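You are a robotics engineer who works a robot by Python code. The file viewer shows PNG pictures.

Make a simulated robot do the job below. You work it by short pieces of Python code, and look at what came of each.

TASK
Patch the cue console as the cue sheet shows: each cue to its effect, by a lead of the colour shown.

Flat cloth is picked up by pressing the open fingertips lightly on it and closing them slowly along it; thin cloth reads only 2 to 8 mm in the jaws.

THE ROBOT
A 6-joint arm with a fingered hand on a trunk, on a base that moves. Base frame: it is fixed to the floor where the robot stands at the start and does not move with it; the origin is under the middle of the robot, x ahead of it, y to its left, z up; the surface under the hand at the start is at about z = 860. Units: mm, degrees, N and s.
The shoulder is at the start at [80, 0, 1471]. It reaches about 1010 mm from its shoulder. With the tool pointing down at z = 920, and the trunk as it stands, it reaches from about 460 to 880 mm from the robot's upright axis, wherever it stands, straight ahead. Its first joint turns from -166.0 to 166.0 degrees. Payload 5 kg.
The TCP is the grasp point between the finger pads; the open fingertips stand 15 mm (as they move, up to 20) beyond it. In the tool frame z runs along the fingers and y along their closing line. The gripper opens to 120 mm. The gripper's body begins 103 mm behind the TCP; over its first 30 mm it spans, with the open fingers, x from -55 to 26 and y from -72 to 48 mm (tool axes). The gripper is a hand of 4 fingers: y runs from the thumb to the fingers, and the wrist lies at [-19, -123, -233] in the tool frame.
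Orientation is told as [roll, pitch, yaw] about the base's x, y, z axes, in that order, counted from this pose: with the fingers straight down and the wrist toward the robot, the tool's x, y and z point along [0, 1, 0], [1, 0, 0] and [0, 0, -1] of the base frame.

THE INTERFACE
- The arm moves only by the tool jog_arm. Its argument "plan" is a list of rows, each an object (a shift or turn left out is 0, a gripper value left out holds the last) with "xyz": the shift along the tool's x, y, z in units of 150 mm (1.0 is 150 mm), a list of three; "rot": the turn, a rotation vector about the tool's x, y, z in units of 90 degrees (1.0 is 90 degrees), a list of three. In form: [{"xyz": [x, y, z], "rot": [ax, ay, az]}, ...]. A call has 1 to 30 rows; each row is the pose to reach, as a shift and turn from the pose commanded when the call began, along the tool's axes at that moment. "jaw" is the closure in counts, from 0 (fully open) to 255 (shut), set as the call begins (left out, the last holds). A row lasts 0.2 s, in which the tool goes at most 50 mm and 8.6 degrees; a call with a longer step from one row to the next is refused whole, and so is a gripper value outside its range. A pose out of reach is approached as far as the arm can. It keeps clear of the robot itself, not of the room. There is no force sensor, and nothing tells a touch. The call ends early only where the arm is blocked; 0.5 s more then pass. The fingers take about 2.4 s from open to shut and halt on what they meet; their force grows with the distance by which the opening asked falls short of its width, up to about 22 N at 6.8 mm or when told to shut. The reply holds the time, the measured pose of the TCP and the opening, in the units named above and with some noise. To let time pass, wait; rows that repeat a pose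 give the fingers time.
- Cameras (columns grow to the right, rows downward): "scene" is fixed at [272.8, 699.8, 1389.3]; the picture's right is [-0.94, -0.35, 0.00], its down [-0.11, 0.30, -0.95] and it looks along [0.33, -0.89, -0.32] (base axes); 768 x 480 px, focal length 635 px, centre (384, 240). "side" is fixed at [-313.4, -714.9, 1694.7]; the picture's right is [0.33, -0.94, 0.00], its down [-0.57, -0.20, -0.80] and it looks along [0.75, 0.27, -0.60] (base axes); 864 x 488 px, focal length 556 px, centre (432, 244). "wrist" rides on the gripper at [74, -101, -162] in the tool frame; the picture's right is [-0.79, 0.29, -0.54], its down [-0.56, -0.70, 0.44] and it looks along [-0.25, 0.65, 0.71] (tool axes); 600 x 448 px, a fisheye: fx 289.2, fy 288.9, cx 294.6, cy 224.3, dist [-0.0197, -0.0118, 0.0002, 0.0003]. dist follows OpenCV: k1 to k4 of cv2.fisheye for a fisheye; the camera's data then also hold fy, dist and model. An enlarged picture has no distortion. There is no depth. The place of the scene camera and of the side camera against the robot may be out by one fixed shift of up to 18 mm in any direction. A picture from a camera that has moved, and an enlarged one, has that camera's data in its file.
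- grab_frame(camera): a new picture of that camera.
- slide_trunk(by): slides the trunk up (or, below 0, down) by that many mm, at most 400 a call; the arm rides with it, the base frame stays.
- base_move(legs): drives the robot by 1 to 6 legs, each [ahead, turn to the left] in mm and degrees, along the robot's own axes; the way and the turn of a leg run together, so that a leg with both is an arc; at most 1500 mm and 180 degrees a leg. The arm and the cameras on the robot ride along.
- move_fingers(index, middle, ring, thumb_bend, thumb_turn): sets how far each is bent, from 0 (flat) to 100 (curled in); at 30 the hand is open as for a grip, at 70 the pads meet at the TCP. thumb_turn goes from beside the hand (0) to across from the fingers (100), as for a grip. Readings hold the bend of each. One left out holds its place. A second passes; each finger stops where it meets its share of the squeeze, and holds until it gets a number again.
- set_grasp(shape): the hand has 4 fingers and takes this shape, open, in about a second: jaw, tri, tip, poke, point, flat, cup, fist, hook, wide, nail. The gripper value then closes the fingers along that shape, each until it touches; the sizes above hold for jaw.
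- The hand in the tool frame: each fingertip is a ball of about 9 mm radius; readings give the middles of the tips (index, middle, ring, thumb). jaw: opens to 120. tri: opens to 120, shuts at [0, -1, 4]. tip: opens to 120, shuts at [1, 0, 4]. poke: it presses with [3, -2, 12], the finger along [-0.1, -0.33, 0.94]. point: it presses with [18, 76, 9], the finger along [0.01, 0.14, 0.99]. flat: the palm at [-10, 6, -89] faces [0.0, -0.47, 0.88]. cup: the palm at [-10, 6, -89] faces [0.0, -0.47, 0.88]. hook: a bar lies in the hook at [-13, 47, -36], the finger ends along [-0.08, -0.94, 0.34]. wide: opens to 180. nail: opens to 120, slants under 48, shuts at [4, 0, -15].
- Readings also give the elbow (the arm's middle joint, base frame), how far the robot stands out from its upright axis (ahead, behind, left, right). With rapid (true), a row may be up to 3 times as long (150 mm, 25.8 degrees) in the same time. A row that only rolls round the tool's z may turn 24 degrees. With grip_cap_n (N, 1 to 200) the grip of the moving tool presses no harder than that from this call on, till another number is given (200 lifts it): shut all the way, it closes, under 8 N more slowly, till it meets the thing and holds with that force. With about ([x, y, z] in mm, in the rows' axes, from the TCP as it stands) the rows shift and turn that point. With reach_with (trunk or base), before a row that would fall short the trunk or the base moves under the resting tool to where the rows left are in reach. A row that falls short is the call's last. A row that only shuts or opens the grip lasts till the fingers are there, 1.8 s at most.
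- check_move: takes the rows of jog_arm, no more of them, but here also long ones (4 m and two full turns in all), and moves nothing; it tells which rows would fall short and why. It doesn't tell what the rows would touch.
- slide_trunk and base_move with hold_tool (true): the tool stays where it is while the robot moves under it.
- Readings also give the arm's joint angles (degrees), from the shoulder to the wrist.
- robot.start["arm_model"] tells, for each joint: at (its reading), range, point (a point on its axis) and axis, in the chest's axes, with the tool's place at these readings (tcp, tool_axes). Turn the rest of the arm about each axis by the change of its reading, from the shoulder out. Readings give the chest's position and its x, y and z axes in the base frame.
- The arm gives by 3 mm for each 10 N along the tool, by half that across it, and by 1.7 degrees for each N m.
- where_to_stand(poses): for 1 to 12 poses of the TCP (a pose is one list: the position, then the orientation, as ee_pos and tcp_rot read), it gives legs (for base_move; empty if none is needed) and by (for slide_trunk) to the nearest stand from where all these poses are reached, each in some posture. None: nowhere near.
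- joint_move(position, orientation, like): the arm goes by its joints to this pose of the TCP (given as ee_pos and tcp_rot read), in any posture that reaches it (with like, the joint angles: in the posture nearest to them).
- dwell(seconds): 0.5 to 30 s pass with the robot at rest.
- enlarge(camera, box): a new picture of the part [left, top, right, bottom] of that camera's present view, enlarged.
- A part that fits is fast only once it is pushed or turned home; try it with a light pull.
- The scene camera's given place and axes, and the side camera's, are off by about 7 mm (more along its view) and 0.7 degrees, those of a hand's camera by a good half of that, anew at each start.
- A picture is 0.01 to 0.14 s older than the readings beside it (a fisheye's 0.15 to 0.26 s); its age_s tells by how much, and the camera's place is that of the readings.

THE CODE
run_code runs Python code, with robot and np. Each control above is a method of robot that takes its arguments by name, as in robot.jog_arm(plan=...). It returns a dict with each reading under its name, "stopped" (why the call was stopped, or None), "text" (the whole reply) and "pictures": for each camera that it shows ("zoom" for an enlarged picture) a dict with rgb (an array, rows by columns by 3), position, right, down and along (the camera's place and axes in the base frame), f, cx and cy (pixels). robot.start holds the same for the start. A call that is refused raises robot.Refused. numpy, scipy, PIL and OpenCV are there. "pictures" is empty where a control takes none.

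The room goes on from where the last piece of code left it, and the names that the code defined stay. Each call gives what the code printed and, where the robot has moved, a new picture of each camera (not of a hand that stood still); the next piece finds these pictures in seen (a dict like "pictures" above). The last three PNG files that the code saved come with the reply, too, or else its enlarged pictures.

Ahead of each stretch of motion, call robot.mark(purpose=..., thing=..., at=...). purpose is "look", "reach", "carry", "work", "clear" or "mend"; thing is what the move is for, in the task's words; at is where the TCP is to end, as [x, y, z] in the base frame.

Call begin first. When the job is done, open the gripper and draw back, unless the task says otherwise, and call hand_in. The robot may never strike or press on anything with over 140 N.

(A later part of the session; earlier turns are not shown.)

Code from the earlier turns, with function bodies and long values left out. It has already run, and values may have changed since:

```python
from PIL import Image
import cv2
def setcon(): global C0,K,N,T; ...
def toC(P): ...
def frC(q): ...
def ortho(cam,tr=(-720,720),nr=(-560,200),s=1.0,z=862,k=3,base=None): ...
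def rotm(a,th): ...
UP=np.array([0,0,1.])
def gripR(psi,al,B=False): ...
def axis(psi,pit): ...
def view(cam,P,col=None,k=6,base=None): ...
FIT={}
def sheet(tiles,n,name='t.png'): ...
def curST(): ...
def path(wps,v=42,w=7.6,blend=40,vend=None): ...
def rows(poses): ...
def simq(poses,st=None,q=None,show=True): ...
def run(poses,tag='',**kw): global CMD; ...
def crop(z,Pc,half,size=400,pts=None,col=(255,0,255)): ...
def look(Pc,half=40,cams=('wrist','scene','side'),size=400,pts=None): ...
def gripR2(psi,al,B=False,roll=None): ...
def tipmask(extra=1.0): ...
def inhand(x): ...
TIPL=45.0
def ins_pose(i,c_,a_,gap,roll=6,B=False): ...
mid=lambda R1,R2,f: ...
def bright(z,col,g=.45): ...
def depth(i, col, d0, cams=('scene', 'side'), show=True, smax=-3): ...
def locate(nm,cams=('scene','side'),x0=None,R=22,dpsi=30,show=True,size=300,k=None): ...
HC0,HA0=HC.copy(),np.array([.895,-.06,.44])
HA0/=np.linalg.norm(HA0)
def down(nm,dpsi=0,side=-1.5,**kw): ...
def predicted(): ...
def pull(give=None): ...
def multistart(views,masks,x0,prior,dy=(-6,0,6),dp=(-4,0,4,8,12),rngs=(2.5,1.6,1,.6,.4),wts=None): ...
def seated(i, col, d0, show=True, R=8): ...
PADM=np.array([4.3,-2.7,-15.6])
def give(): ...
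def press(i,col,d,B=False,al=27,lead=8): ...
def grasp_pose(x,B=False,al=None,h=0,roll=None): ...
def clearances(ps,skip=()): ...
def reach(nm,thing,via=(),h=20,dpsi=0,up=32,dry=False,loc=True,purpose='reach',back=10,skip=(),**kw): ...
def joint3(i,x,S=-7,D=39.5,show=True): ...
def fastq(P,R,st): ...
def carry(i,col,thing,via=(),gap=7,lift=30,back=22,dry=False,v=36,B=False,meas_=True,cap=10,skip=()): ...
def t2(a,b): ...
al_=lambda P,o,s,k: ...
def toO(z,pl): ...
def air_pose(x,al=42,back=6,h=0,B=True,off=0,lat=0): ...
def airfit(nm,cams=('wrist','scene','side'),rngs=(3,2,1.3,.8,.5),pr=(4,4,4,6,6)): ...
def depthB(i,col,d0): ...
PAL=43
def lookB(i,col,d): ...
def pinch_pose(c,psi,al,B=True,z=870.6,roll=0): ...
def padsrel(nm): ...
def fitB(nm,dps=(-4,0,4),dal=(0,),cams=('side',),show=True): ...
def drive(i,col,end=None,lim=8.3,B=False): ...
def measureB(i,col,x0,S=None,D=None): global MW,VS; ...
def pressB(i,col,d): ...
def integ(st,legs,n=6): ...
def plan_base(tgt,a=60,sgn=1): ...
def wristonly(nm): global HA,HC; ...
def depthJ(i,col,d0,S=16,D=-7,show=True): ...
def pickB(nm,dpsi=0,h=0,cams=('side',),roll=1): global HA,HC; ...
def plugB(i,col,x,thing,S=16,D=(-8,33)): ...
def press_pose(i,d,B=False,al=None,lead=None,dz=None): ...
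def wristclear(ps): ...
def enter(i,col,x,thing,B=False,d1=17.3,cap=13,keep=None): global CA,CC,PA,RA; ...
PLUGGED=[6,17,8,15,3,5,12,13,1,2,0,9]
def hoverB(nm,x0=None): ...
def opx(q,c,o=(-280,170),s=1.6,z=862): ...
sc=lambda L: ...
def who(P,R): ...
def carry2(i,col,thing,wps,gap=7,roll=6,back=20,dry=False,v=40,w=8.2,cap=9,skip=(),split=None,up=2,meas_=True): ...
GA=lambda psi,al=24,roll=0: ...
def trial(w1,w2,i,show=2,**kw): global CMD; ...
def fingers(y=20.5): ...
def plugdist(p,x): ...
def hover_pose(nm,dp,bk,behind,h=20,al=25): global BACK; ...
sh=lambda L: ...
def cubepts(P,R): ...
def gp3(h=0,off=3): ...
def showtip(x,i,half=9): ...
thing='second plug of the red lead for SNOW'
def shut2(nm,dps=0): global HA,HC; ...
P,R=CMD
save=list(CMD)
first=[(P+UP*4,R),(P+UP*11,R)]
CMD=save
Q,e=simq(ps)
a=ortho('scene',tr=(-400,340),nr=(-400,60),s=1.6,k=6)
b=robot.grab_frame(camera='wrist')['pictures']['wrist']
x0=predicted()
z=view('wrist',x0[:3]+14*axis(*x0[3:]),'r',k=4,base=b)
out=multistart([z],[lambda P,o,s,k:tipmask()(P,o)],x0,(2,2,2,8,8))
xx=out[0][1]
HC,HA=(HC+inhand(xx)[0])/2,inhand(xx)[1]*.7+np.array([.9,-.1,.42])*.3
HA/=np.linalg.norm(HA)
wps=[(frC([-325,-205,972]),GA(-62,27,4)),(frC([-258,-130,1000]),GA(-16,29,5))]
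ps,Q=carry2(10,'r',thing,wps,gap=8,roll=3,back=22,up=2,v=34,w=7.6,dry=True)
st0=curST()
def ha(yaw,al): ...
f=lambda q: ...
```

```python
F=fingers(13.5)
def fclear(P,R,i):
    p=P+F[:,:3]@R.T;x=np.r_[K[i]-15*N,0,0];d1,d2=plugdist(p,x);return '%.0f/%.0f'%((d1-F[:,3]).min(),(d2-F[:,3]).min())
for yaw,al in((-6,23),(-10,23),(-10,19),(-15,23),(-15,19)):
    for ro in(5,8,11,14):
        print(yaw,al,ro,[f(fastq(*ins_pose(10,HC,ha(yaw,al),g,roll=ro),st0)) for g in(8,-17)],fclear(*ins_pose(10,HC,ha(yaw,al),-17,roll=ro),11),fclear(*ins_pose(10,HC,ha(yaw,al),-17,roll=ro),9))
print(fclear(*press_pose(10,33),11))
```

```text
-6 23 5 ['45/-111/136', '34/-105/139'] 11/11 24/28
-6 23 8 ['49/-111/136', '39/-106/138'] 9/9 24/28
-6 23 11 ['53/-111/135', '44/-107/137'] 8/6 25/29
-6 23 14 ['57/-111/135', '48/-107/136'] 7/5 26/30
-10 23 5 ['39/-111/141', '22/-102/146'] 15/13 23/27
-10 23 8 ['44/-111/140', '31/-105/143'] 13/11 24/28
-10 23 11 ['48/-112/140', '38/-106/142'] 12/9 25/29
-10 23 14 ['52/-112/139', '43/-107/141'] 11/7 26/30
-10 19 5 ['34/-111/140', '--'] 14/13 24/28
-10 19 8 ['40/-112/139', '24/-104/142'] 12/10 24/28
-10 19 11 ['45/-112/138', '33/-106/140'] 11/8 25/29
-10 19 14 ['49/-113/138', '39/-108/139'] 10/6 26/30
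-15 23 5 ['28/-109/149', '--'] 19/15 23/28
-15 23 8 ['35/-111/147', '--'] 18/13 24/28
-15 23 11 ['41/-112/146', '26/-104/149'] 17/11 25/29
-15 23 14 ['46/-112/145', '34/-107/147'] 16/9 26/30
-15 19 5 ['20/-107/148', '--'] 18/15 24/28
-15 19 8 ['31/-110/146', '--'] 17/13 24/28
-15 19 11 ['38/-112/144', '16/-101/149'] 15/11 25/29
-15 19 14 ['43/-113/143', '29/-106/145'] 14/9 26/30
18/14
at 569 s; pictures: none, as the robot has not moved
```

```python
PROLL=8
def press_pose(i,d,B=False,al=None,lead=None,dz=None):
    R=gripR2(4,PAL,True,2) if B else rotm(N,np.radians(PROLL))@gripR(8,27)
    return K[i]+N*(d-TIPL-26)+UP*(-1.3 if B else -2.0)-T*.7-R@PADM,R
HA=ha(-10,23);HC=np.array([5.6,-2.6,-10.6])
wps=[(frC([-328,-205,970]),GA(-62,28,6)),(frC([-262,-128,998]),GA(-14,32,12))]
ps,Q=carry2(10,'r',thing,wps,gap=8,roll=13,back=20,up=2,v=34,w=7.6,dry=True)
print(Q[:,5].round(),Q[:,3].round())
if Q[:,5].min()>-114.3: x=carry2(10,'r',thing,wps,gap=8,roll=13,back=20,up=2,v=34,w=7.6)
```

```text
rows 18 maxerr 3.2 qmin [ -42.   16.   42.  -40. -115.   72.] qmax [-29.  59. 111. -24. -92. 142.] maxstep 10 elbow [  29. -561.  991.]
hand-console 13 (row 15) hand-plugs -4 (row 15) cam 112 / 99
[ -92.  -93.  -93.  -95.  -98. -100. -102. -105. -107. -110. -112. -114. -115. -114. -112. -108. -110. -107.] [111. 108. 103.  99.  98.  96.  94.  91.  88.  85.  79.  71.  63.  55.  51.  42.  48.  42.]
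at 569 s; pictures: none, as the robot has not moved
```

```python
Pi,Ri=ins_pose(10,HC,HA,8,roll=13)
wps=[(frC([-328,-205,970]),GA(-62,29,6)),(frC([-262,-130,996]),GA(-16,34,12)),(Pi-34*N+UP*2-T*5,mid(Ri,GA(3,35,13),.6))]
ps,Q=carry2(10,'r',thing,wps,gap=8,roll=13,back=10,up=1,v=34,w=7.6,dry=True)
print(Q[:,5].round(),Q[:,3].round())
if Q[:,5].min()>-114: x=carry2(10,'r',thing,wps,gap=8,roll=13,back=10,up=1,v=34,w=7.6)
```

```text
rows 18 maxerr 0.0 qmin [ -42.   16.   42.  -41. -114.   72.] qmax [-29.  59. 111. -24. -92. 142.] maxstep 10 elbow [  29. -561.  991.]
hand-console 13 (row 15) hand-plugs -4 (row 15) cam 112 / 99
[ -92.  -92.  -93.  -94.  -97.  -99. -101. -104. -106. -108. -111. -113. -114. -114. -112. -108. -110. -107.] [111. 108. 103. 100.  98.  97.  94.  92.  89.  85.  79.  73.  63.  56.  51.  42.  48.  42.]
at 569 s; pictures: none, as the robot has not moved
```

```python
wps=[(frC([-328,-205,970]),GA(-62,29,6)),(frC([-262,-130,995]),GA(-17,36,12)),(Pi-34*N+UP*1-T*5,mid(Ri,GA(1,37,13),.7))]
ps,Q=carry2(10,'r',thing,wps,gap=8,roll=13,back=10,up=1,v=34,w=7.6,dry=True)
c=robot.check_move(plan=rows(ps));print(Q[:,5].min(),c['text'][:200])
if 'every row is in reach' in c['text']: x=carry2(10,'r',thing,wps,gap=8,roll=13,back=10,up=1,v=34,w=7.6)
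```

```text
rows 18 maxerr 0.0 qmin [ -42.   16.   42.  -42. -114.   72.] qmax [-29.  59. 111. -24. -92. 142.] maxstep 10 elbow [  29. -561.  991.]
hand-console 13 (row 15) hand-plugs -4 (row 15) cam 112 / 99
-113.89753043795568 every row is in reach
fingertips at the last pose, as now bent (base frame): [[750.0, -220.0, 1000.0], [726.0, -196.0, 1048.0], [709.0, -178.0, 1049.0], [766.0, -198.0, 1009.0]]
rows 18 maxerr 0.0 qmin [ -42.   16.   42.  -42. -114.   72.] qmax [-29.  59. 111. -24. -92. 142.] maxstep 10 elbow [  29. -561.  991.]
hand-console 13 (row 15) hand-plugs -4 (row 15) cam 112 / 99
t=572.6 stop=None C=[-229.5  -54.3  988.3] w=7.1 q=[-31.0, 54.6, 0.0, 50.8, -31.3, -112.4, 140.3] chest=[-23.0, -196.9, 1372.6] err(C)=[-0.4  0.2  0. ] rot=[-0.05 -0.17  0.14]
   tips [[5.2, 11.0, -14.9], [-11.4, -3.1, -69.0], [-34.2, -5.0, -77.3], [2.7, -17.6, -16.9]] bend [75.0, 100.0, 100.0, 48.0, 100.0]
wloc [10, 11] [-0.38  0.51 -0.44 -0.04 -0.03  0.02] rms 0.05
w 52 tip-socket t,n,z [-1.33 -6.88  0.18] yaw 0.6 pitch -0.2
w 51 tip-socket t,n,z [-1.36 -6.88  0.25] yaw 0.5 pitch -0.0
w 51 tip-socket t,n,z [-1.41 -6.91  0.36] yaw 0.4 pitch 0.4
w+s 52+14 tip-socket t,n,z [-1.34 -6.84  0.25] yaw 0.7 pitch -0.6
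used tip-socket t,n,z [-1.34 -6.85  0.23] yaw 0.7 pitch -0.4
at 573 s; pictures: scene, wrist, side, t.png
```

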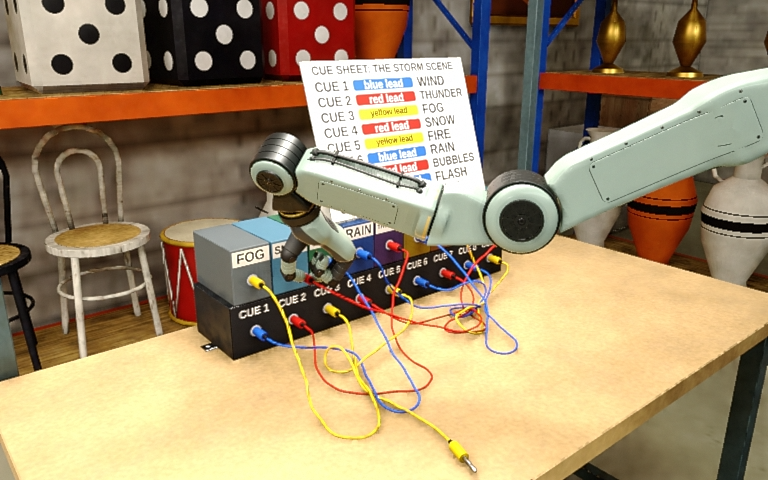

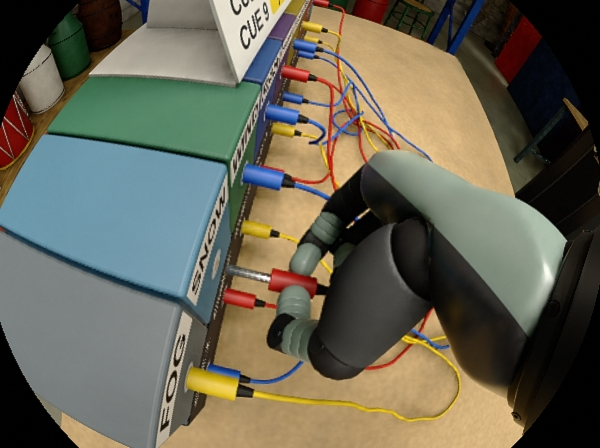

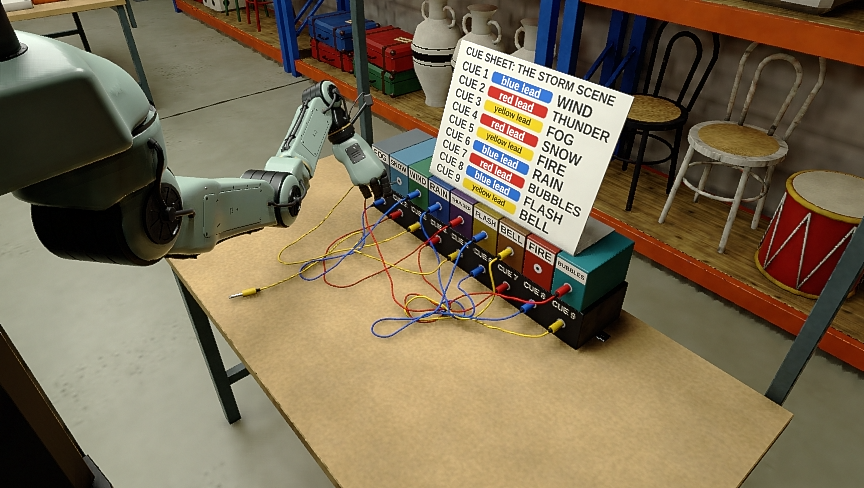

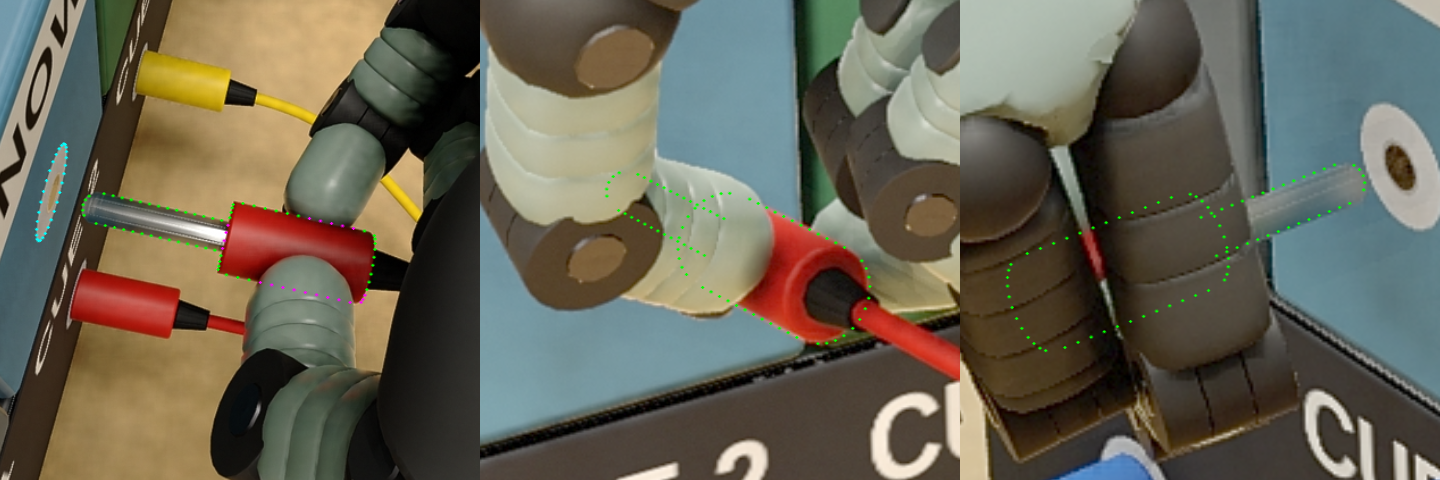

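```python
x=joint3(10,x,D=30,show=False)
d,ang,t=enter(10,'r',x,thing,False,d1=18.0);d=d+.7-max(0,give());print('depth about %.1f give %.1f ang %.1f'%(d,give(),ang));tl=[cv2.resize(t,(450,450))]
if d>13.3 and ang<6:
    d=press(10,'r',d);tl+=seated(10,'r',d,show=False,R=4)[3];print(d,give())
else: print('NOT PRESSED');tl+=look(K[10]-30*N,45,cams=('scene','side'),size=450)
sheet(tl,3)
```

```text
joint 76 tip-socket t,n,z [-1.2  -6.83 -0.22] yaw 0.9 pitch -1.0
joint 76 tip-socket t,n,z [-1.18 -6.83 -0.22] yaw 0.9 pitch -1.0
[56, 13, 11]
clear at feed (np.float64(15.7), np.float64(-5.5))
t=574.7 stop=None C=[-228.3  -37.4  987.1] w=7.1 q=[-30.2, 56.2, 0.0, 47.1, -31.8, -108.9, 140.1] chest=[-23.5, -197.2, 1373.5] err(C)=[-1.2 -0.6 -0.5] rot=[-0.21 -0.07 -0.21]
   tips [[5.2, 11.0, -14.9], [-11.4, -3.1, -69.0], [-34.2, -5.0, -77.3], [2.7, -17.6, -16.9]] bend [75.0, 100.0, 100.0, 48.0, 100.0]
slip -0.1 (fit -0.1) ang 1.1 n 36
t=576.1 stop=None C=[-227.3  -30.7  987.4] w=6.8 q=[-29.9, 57.2, 0.0, 45.0, -31.7, -107.8, 140.4] chest=[-23.6, -197.0, 1373.5] err(C)=[-0.2 -1.3 -0.2] rot=[-0.12  0.03 -0.17]
   tips [[6.2, 11.0, -14.9], [-11.4, -3.1, -69.0], [-34.2, -5.0, -77.3], [2.6, -16.4, -16.8]] bend [75.0, 100.0, 100.0, 48.0, 100.0]
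slip -0.3 (fit -0.3) ang 0.7 n 35
depth about 16.4 give 1.3 ang 0.7
t=578.4 stop=None C=[-229.4  -51.8  982.4] w=14.8 q=[-33.2, 54.3, 0.0, 47.6, -38.2, -109.6, 141.4] chest=[-23.1, -197.1, 1373.5] err(C)=[-0.9 -0.   0.1] rot=[-0.17  0.14  0.07]
   tips [[4.3, 17.4, -14.0], [-10.2, -3.8, -56.1], [-33.4, -7.9, -66.5], [2.8, -17.4, -16.1]] bend [73.0, 93.0, 95.0, 48.0, 100.0]
t=579.5 stop=None C=[-228.8  -51.9  982.6] w=1.0 q=[-33.2, 54.1, 0.0, 48.0, -38.2, -109.7, 141.3] chest=[-23.0, -197.3, 1373.5] err(C)=[-0.3 -0.1  0.3] rot=[-0.21  0.15  0.16]
   tips [[5.5, 8.7, -14.2], [-12.1, -4.5, -59.2], [-32.8, -7.8, -68.5], [3.3, -13.2, -16.7]] bend [75.0, 95.0, 96.0, 49.0, 100.0]
t=580.5 stop=None C=[-229.7  -47.3  983.2] w=1.1 q=[-32.8, 55.5, 0.0, 45.0, -38.0, -108.4, 142.1] chest=[-24.3, -195.9, 1373.6] err(C)=[-1.3 -3.9  1. ] rot=[-0.26  0.14  0.02]
   tips [[6.3, 9.0, -14.3], [-10.9, -4.2, -65.2], [-32.7, -7.7, -74.2], [1.4, -11.8, -17.2]] bend [75.0, 98.0, 100.0, 49.0, 100.0]
t=581.3 stop=None C=[-228.8  -38.2  982.3] w=1.1 q=[-32.3, 57.0, 0.0, 41.6, -37.7, -106.7, 142.8] chest=[-24.1, -195.9, 1373.6] err(C)=[-1.1 -3.2  0.6] rot=[-0.3   0.15  0.11]
   tips [[5.6, 8.7, -13.7], [-10.9, -4.2, -65.2], [-32.7, -7.7, -74.2], [1.4, -11.8, -17.2]] bend [75.0, 98.0, 100.0, 49.0, 100.0]
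t=582.2 stop=None C=[-228.3  -34.2  981.9] w=1.6 q=[-32.0, 58.4, 0.0, 38.7, -37.4, -105.3, 143.5] chest=[-25.6, -195.8, 1373.5] err(C)=[-0.5 -7.5 -0.1] rot=[-0.3   0.15  0.11]
   tips [[5.6, 8.7, -13.7], [-10.9, -4.2, -65.2], [-32.7, -7.7, -74.2], [1.4, -11.8, -17.2]] bend [75.0, 98.0, 100.0, 49.0, 100.0]
no rings
depth 28.9  at the mouth t 3.02 z -0.01  yaw -1.0 pitch 1.1 n [43, 3]
pads rel socket t,n,z [[10.8, -36.6, -5.1], [-9.9, -38.9, -1.1]]
29.5 7.3906191539771715
at 583 s; pictures: scene, wrist, side, t.png
```

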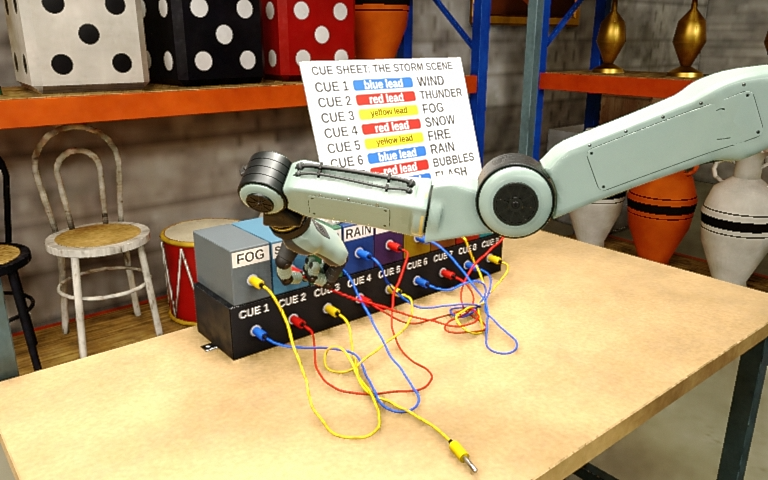

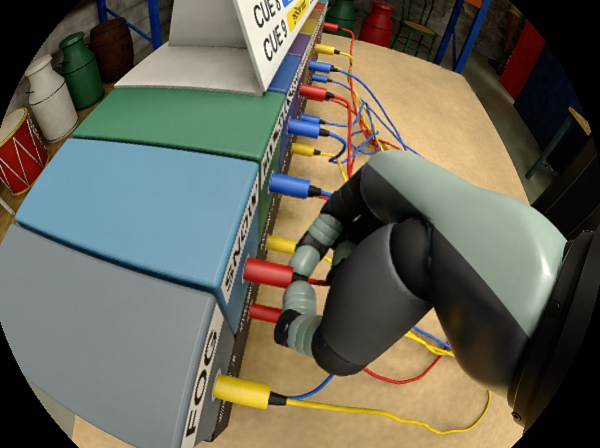

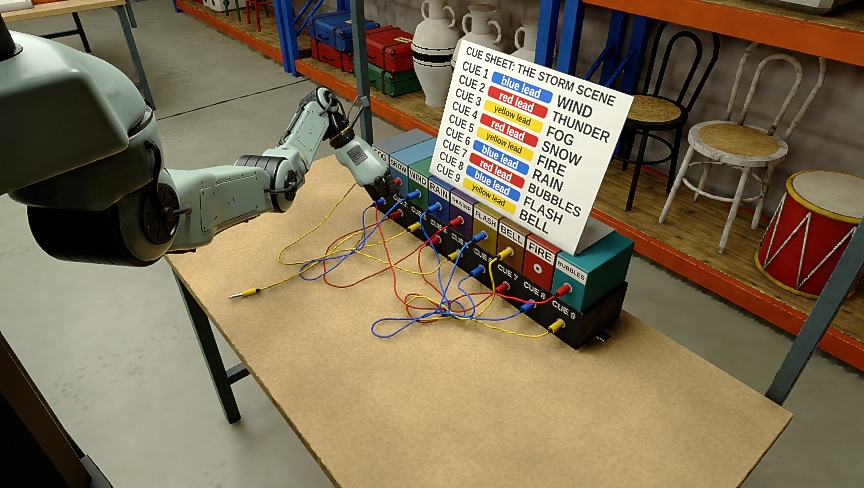

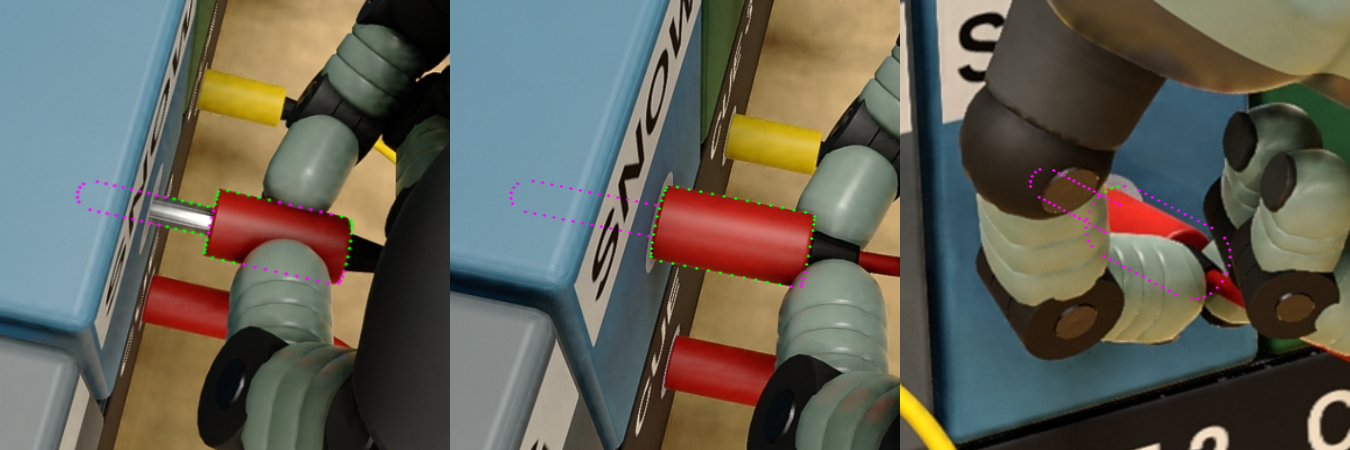

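```python
b=robot.grab_frame(camera='wrist')['pictures']['wrist'];zw=bright(view('wrist',K[10]-6*N,'r',k=6,base=b),'r',.7)
o,t2_=depth(10,'r',29,cams=('side',),show=False)
sheet([crop(zw,K[10]-6*N,16,450)]+t2_+look(K[10]-5*N,18,cams=('side',),size=450),3)
```

```text
side depth 30.0 tilt [-0.7   1.18] n 12 22
at 583 s; pictures: t.png
```

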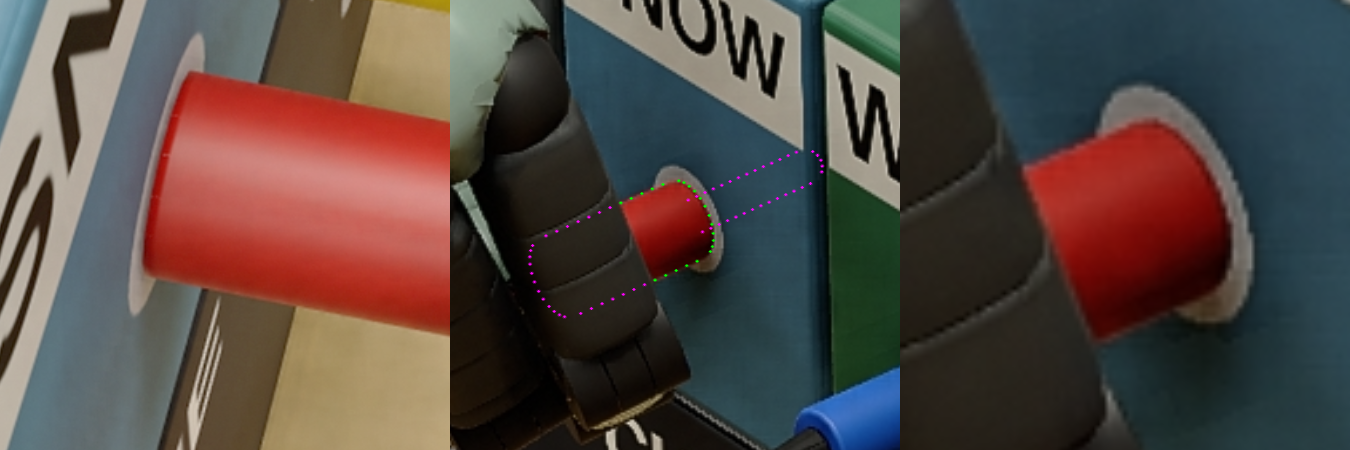

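```python
pull();PLUGGED.append(10)
tl=locate('Y2b',R=10,dpsi=12,show=False)
for t,n in((-230,-520),(-220,-580),(-220,-620),(-170,-580),(-170,-620),(-260,-620)):
    print(t,n,[f(fastq(frC([t,n,890]),GA(ps_,24,ro),st0)) for ps_,ro in((-170,0),(-175,-8),(-185,-10))])
thing='second plug of the yellow lead for FIRE'
Pg,Rg=grasp_pose(FIT['Y2b'],al=25)
via=[(frC([-232,-130,1010]),GA(-15,33,10)),(frC([-240,-300,1000]),GA(-100,28,2)),(frC([-238,-415,935]),GA(-155,25,0))]
ps=reach('Y2b',thing,via=via,up=15,back=22,al=25,dry=True,skip=(10,));print(len(ps))
```

```text
t=583.9 stop=None C=[-227.7  -35.4  982.6] w=0.4 q=[-32.3, 56.7, 0.0, 42.6, -37.7, -107.0, 142.4] chest=[-23.5, -197.4, 1373.7] err(C)=[0.1 3.1 0.6] rot=[-0.3  -0.05  0.11]
   tips [[5.5, 7.9, -14.1], [-11.1, -4.7, -66.9], [-33.2, -6.0, -75.2], [2.6, -13.0, -15.3]] bend [75.0, 99.0, 100.0, 49.0, 100.0]
Y2b ('scene', 'side') [-236.15 -428.56  867.61] psi 196.6 score 1.23 n [75, 64] moved 0.5
-230 -520 ['123/-95/-15', '121/-91/-25', '117/-97/-33']
-220 -580 ['129/-90/-10', '128/-86/-21', '124/-92/-30']
-220 -620 ['132/-87/-5', '131/-81/-17', '127/-88/-27']
-170 -580 ['134/-93/-16', '132/-91/-28', '128/-97/-35']
-170 -620 ['137/-88/-11', '135/-85/-24', '131/-92/-32']
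-260 -620 ['128/-85/-1', '127/-79/-13', '123/-85/-23']
rows 28 maxerr 0.0 qmin [ -39.    2.   43.  -43. -113.  -21.] qmax [-25.  56. 129.  40. -91. 142.] maxstep 15 elbow [ 109. -619.  968.]
hand-console 67 (row 0) hand-plugs 36 (row 0) cam 149 / 99
27
at 584 s; pictures: scene, wrist, side, 2157_zoom.png, 2158_zoom.png
```

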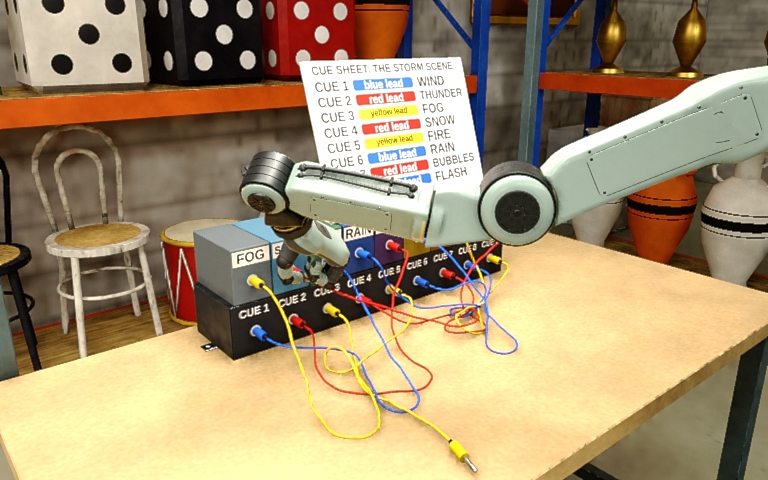

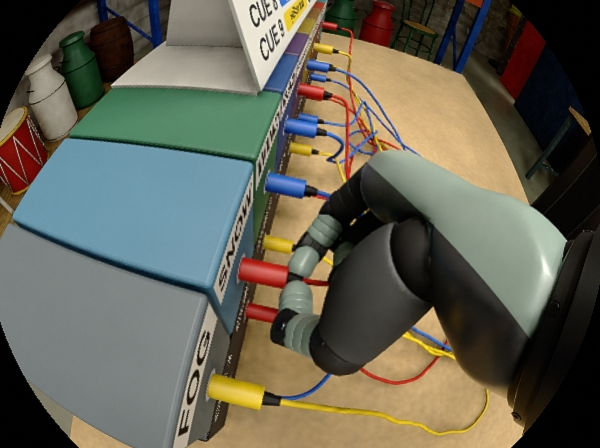

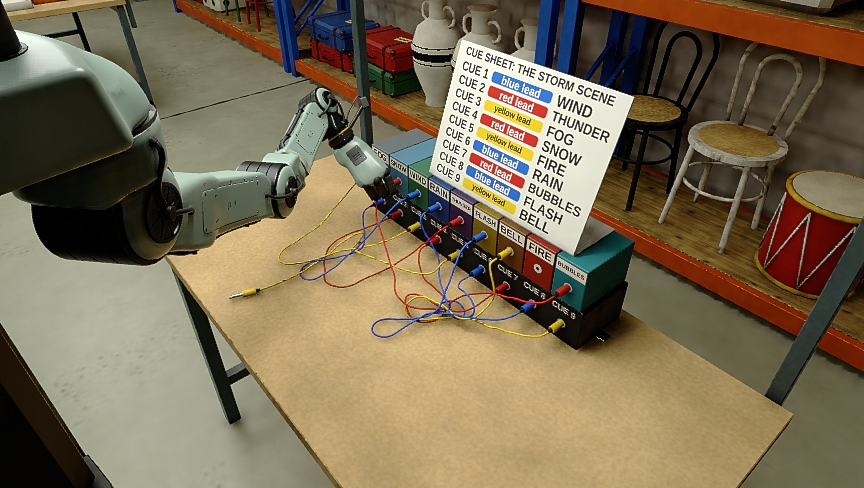

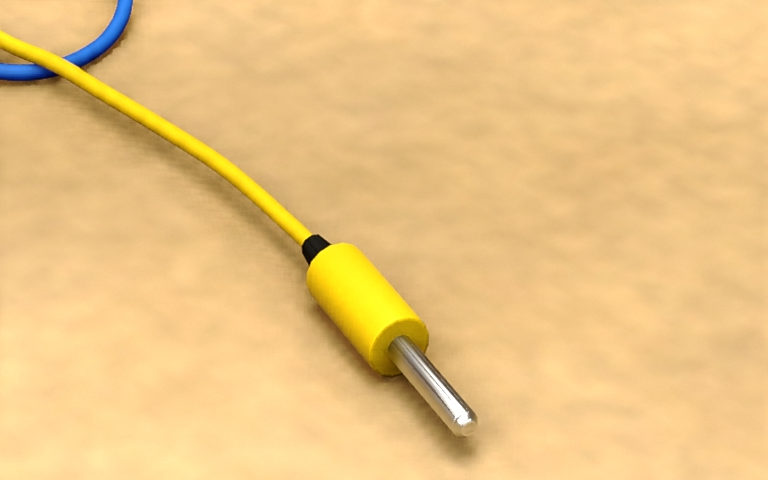

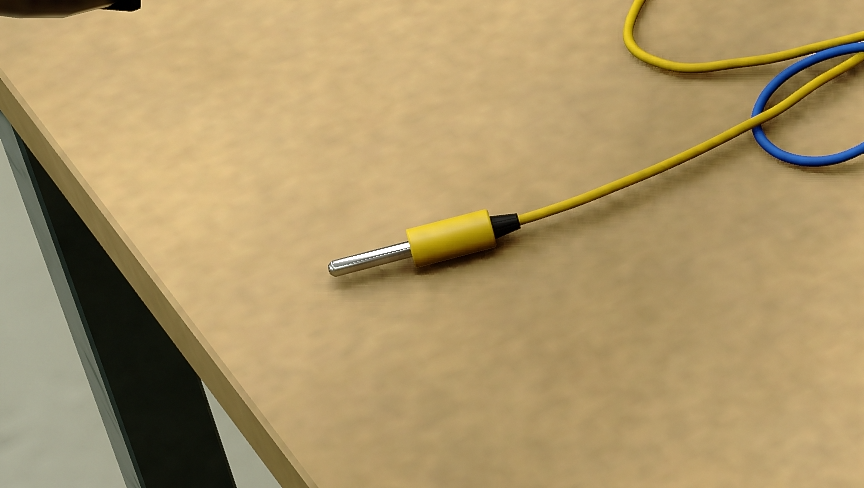

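```python
tl=reach('Y2b',thing,via=via,up=15,back=22,al=25,skip=(10,))
o,t2_=depth(10,'r',29,show=False);sheet([cv2.resize(tl[0],(450,450))]+t2_,3)
```

```text
rows 28 maxerr 0.0 qmin [ -39.    2.   43.  -43. -113.  -21.] qmax [-25.  56. 129.  40. -91. 142.] maxstep 15 elbow [ 109. -619.  968.]
hand-console 67 (row 0) hand-plugs 36 (row 0) cam 149 / 99
t=590.5 stop=None C=[-237.3 -427.6  873. ] w=28.7 q=[-25.7, 2.4, 0.0, 112.6, 39.4, -93.4, -18.7] chest=[-23.9, -197.4, 1373.7] err(C)=[-1.1  0.1 -1.8] rot=[ 0.04  0.   -0.08]
   tips [[4.4, 22.6, -14.9], [-11.1, -4.3, -54.6], [-33.3, -8.0, -66.4], [3.5, -23.5, -17.5]] bend [71.0, 93.0, 95.0, 48.0, 100.0]
Y2b ('wrist',) [-235.61 -428.04  867.5 ] psi 196.4 score 0.91 n [66] moved 0.7
scene depth 29.4 tilt [ 0.29 -0.5 ] n 20 44
side depth 29.8 tilt [-1.62  0.15] n 20 44
at 591 s; pictures: scene, wrist, side, t.png
```

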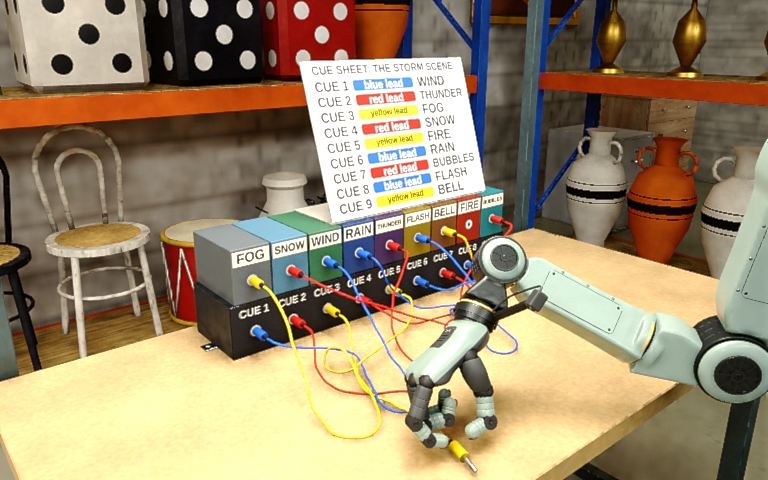

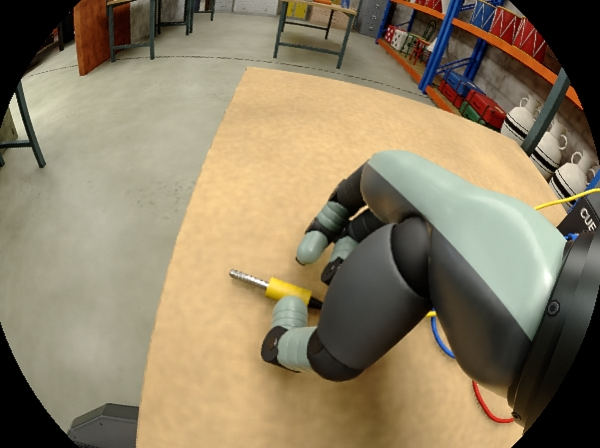

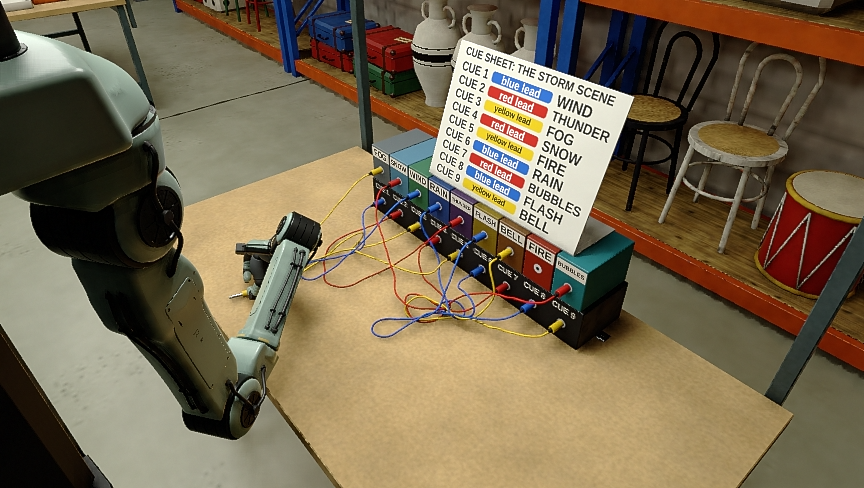

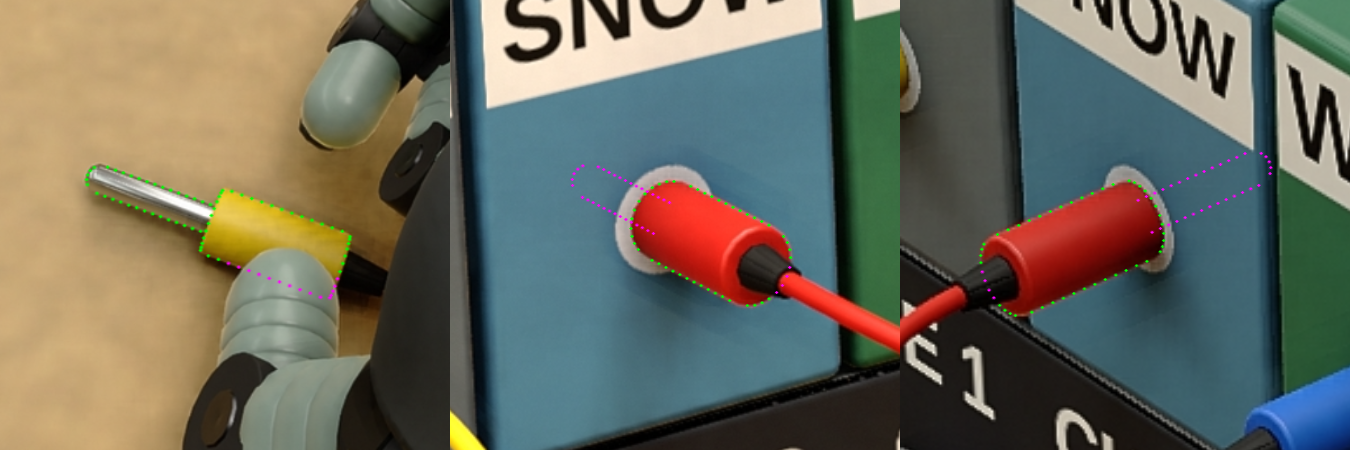

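```python
h=down('Y2b',al=25);tl=[]
if h<875: tl=[shut2('Y2b')]
sheet(tl+look(FIT['Y2b'][:3],45,cams=('scene',),size=450),2)
```

```text
rows 4 maxerr 0.0 qmin [-25.   2. 110.  39. -93. -21.] qmax [-25.   2. 112.  40. -91. -19.] maxstep 1 elbow [ 109. -619.  968.]
t=592.0 stop=None C=[-234.7 -428.5  855.3] w=29.1 q=[-25.5, 1.5, 0.0, 110.4, 39.4, -91.0, -20.8] chest=[-24.0, -197.4, 1373.7] err(C)=[-0.4 -0.9  0.5] rot=[-0.08 -0.    0.17]
   tips [[4.4, 22.6, -14.9], [-11.1, -4.3, -54.6], [-33.3, -8.0, -66.4], [3.5, -23.5, -17.5]] bend [71.0, 93.0, 95.0, 48.0, 100.0]
pads along,lat,z [[-2.2, 21.5, 870.7], [-4.0, -24.6, 872.6]]
t=592.7 stop=None C=[-234.6 -428.7  855.2] w=18.9 q=[-25.5, 1.4, 0.0, 110.4, 39.3, -91.0, -20.8] chest=[-24.0, -197.4, 1373.7] err(C)=[-0.3 -1.1  0.4] rot=[-0.08 -0.2   0.17]
   tips [[4.9, 16.0, -14.9], [-11.1, -4.3, -54.6], [-33.3, -8.0, -66.4], [3.6, -19.1, -16.3]] bend [73.0, 93.0, 95.0, 48.0, 100.0]
t=593.4 stop=None C=[-234.7 -428.6  854.9] w=10.7 q=[-25.5, 1.4, 0.0, 110.4, 39.3, -91.0, -20.8] chest=[-23.8, -197.3, 1373.6] err(C)=[-0.5 -1.   0.1] rot=[-0.08 -0.2   0.17]
   tips [[5.0, 11.4, -15.5], [-10.5, -4.1, -58.5], [-33.5, -7.9, -67.9], [2.8, -17.8, -16.5]] bend [75.0, 94.0, 96.0, 48.0, 100.0]
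in hand [  4.33  -2.71 -11.88] [ 0.9  -0.1   0.42] n 64 [-231.79 -428.41  867.5 ] [190.83   0.  ]
at 593 s; pictures: scene, wrist, side, t.png
```

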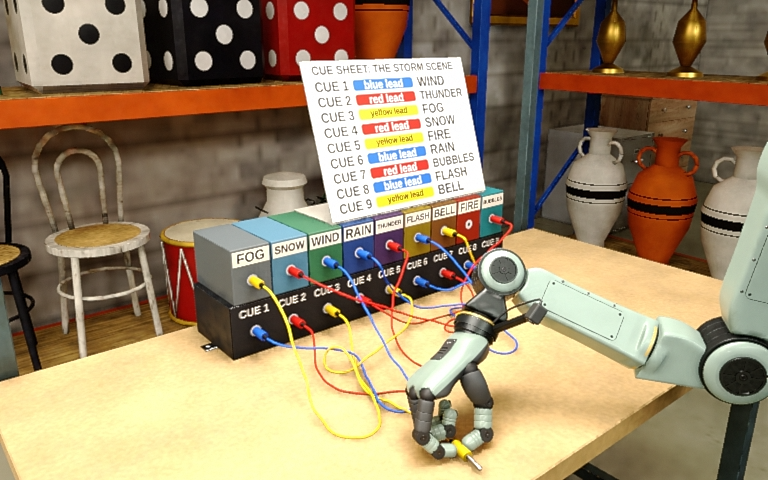

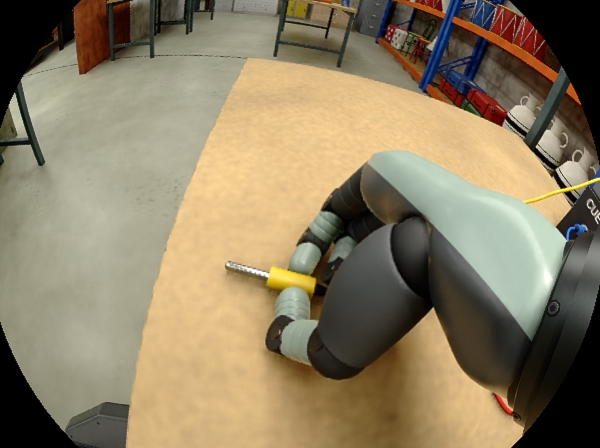

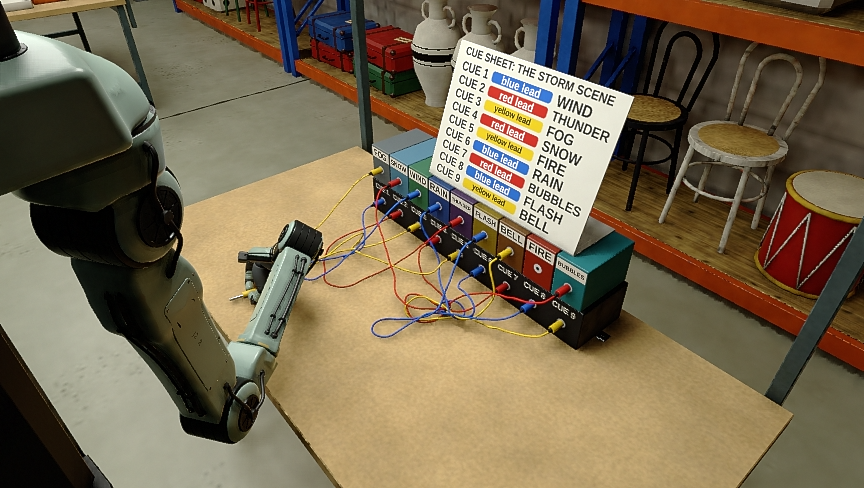

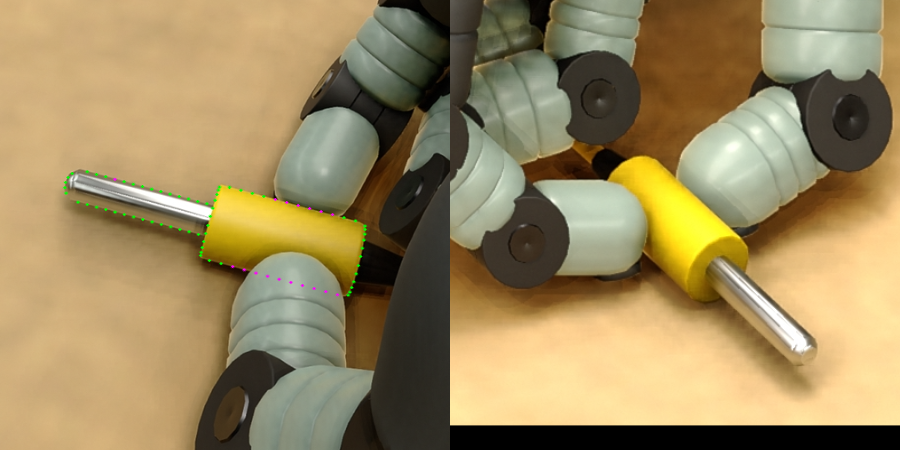

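```python
P,R=CMD
save=list(CMD);first=[(P+UP*4,R),(P+UP*11-N*2,R)];CMD=[first[-1][0],R]
ps=first+path([(P+UP*24-N*25,R),(frC([-210,-572,885]),GA(-178,25,-4))],v=30,blend=20);CMD=save
Q,e=simq(ps);c=robot.check_move(plan=rows(ps));print(c['text'][:60]);assert e<1 and 'every row' in c['text']
robot.mark(purpose='carry',thing=thing,at=(K[16]-50*N).round().tolist())
run(ps,'draw',jaw=255,grip_cap_n=10)
def tang():
    a=ortho('scene',tr=(-400,200),nr=(-520,40),s=1.55,k=6);b=ortho('side',tr=(-400,200),nr=(-520,40),s=1.55,k=6)
    Image.fromarray(np.hstack([a,b])).save('o.png')
def inhand_now(col):
    b=robot.grab_frame(camera='wrist')['pictures']['wrist'];x0=predicted();z=view('wrist',x0[:3]+14*axis(*x0[3:]),col,k=4,base=b)
    out=multistart([z],[lambda P,o,s,k:tipmask()(P,o)],x0,(2,2,2,8,8));c_,a_=inhand(out[0][1]);print('in hand',round(out[0][0]),c_,a_);return c_,a_
inhand_now('y');tang()
```

```text
rows 9 maxerr 0.0 qmin [-36. -10. 111.  39. -94. -22.] qmax [-25.   2. 126.  43. -92. -17.] maxstep 3 elbow [ 140. -661.  965.]
every row is in reach
fingertips at the last pose, as now be
t=595.6 stop=None C=[-209.5 -571.9  883.7] w=8.4 q=[-35.9, -10.6, 0.0, 126.2, 43.3, -93.1, -22.5] chest=[-22.9, -197.4, 1373.9] err(C)=[ 0.5  0.1 -1.3] rot=[-0.19 -0.   -0.07]
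   tips [[5.0, 11.4, -15.5], [-11.3, -3.0, -69.4], [-33.1, -4.7, -77.0], [2.5, -16.3, -17.2]] bend [75.0, 100.0, 100.0, 48.0, 100.0]
in hand 55 [  5.11  -2.61 -12.59] [ 0.9  -0.1   0.41]
at 596 s; pictures: scene, wrist, side, o.png
```

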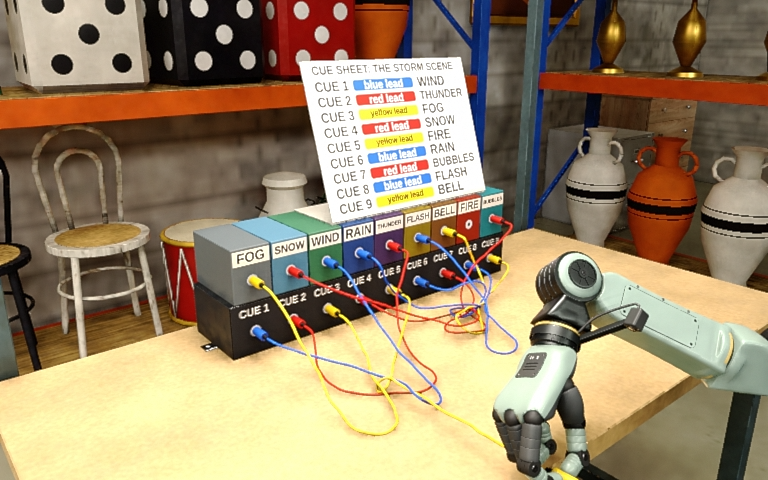

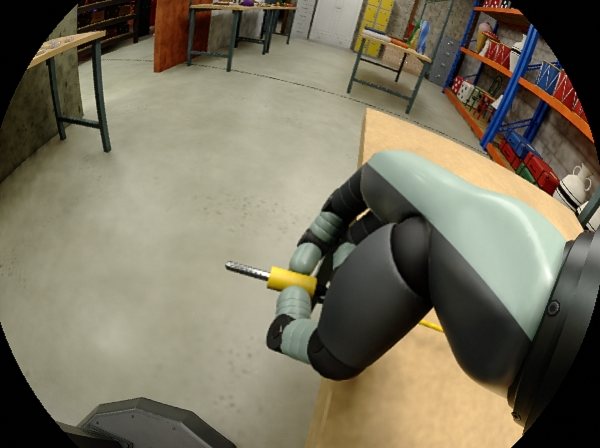

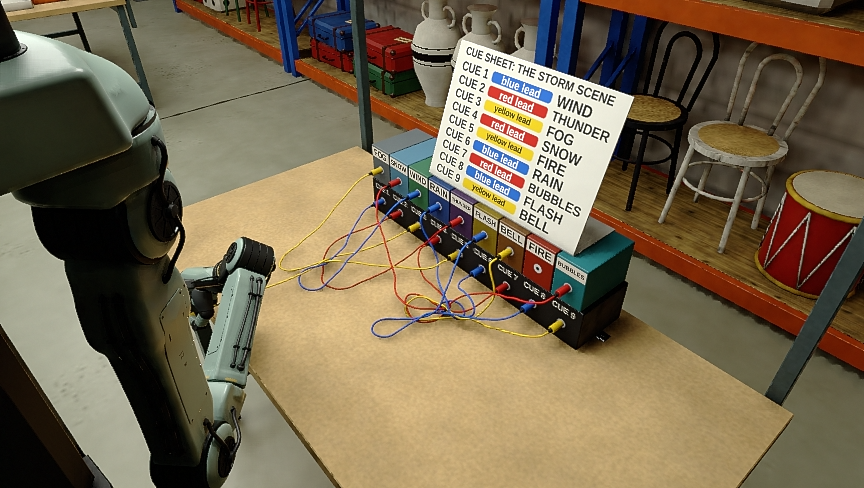

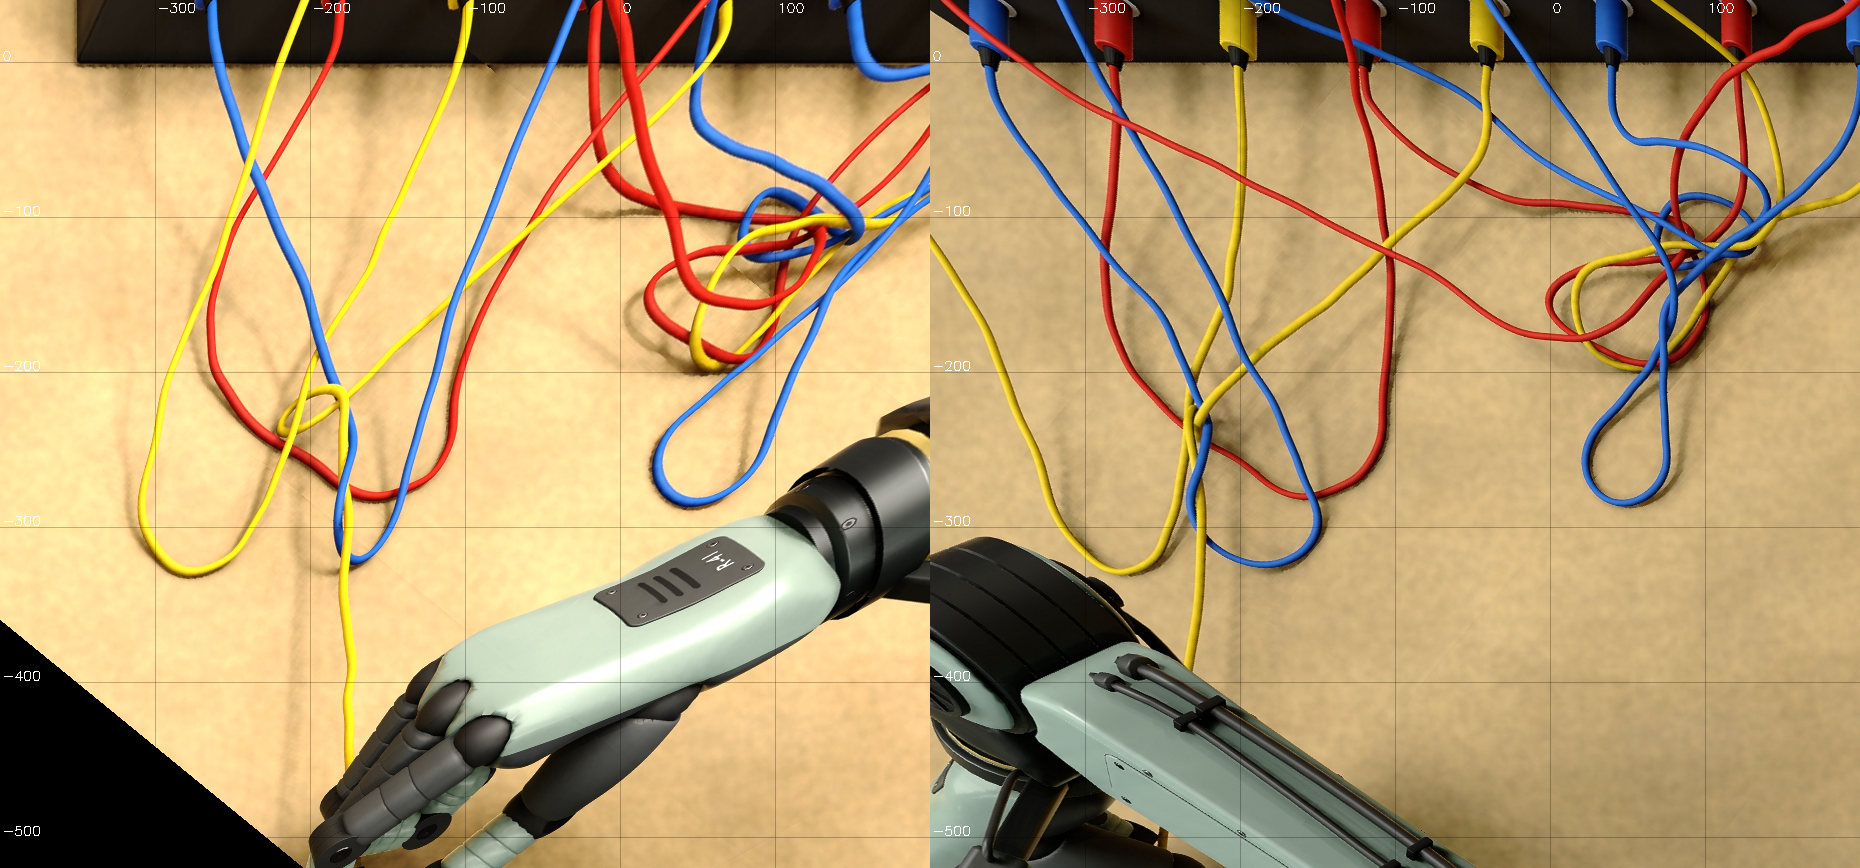

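```python
c=frC([-212,-255,878])
tl=[]
for cm in('scene','side'):
    z=view(cm,c,k=6);tl.append(crop(z,c,85,900))
sheet(tl,2)
```

```text
at 596 s; pictures: t.png
```

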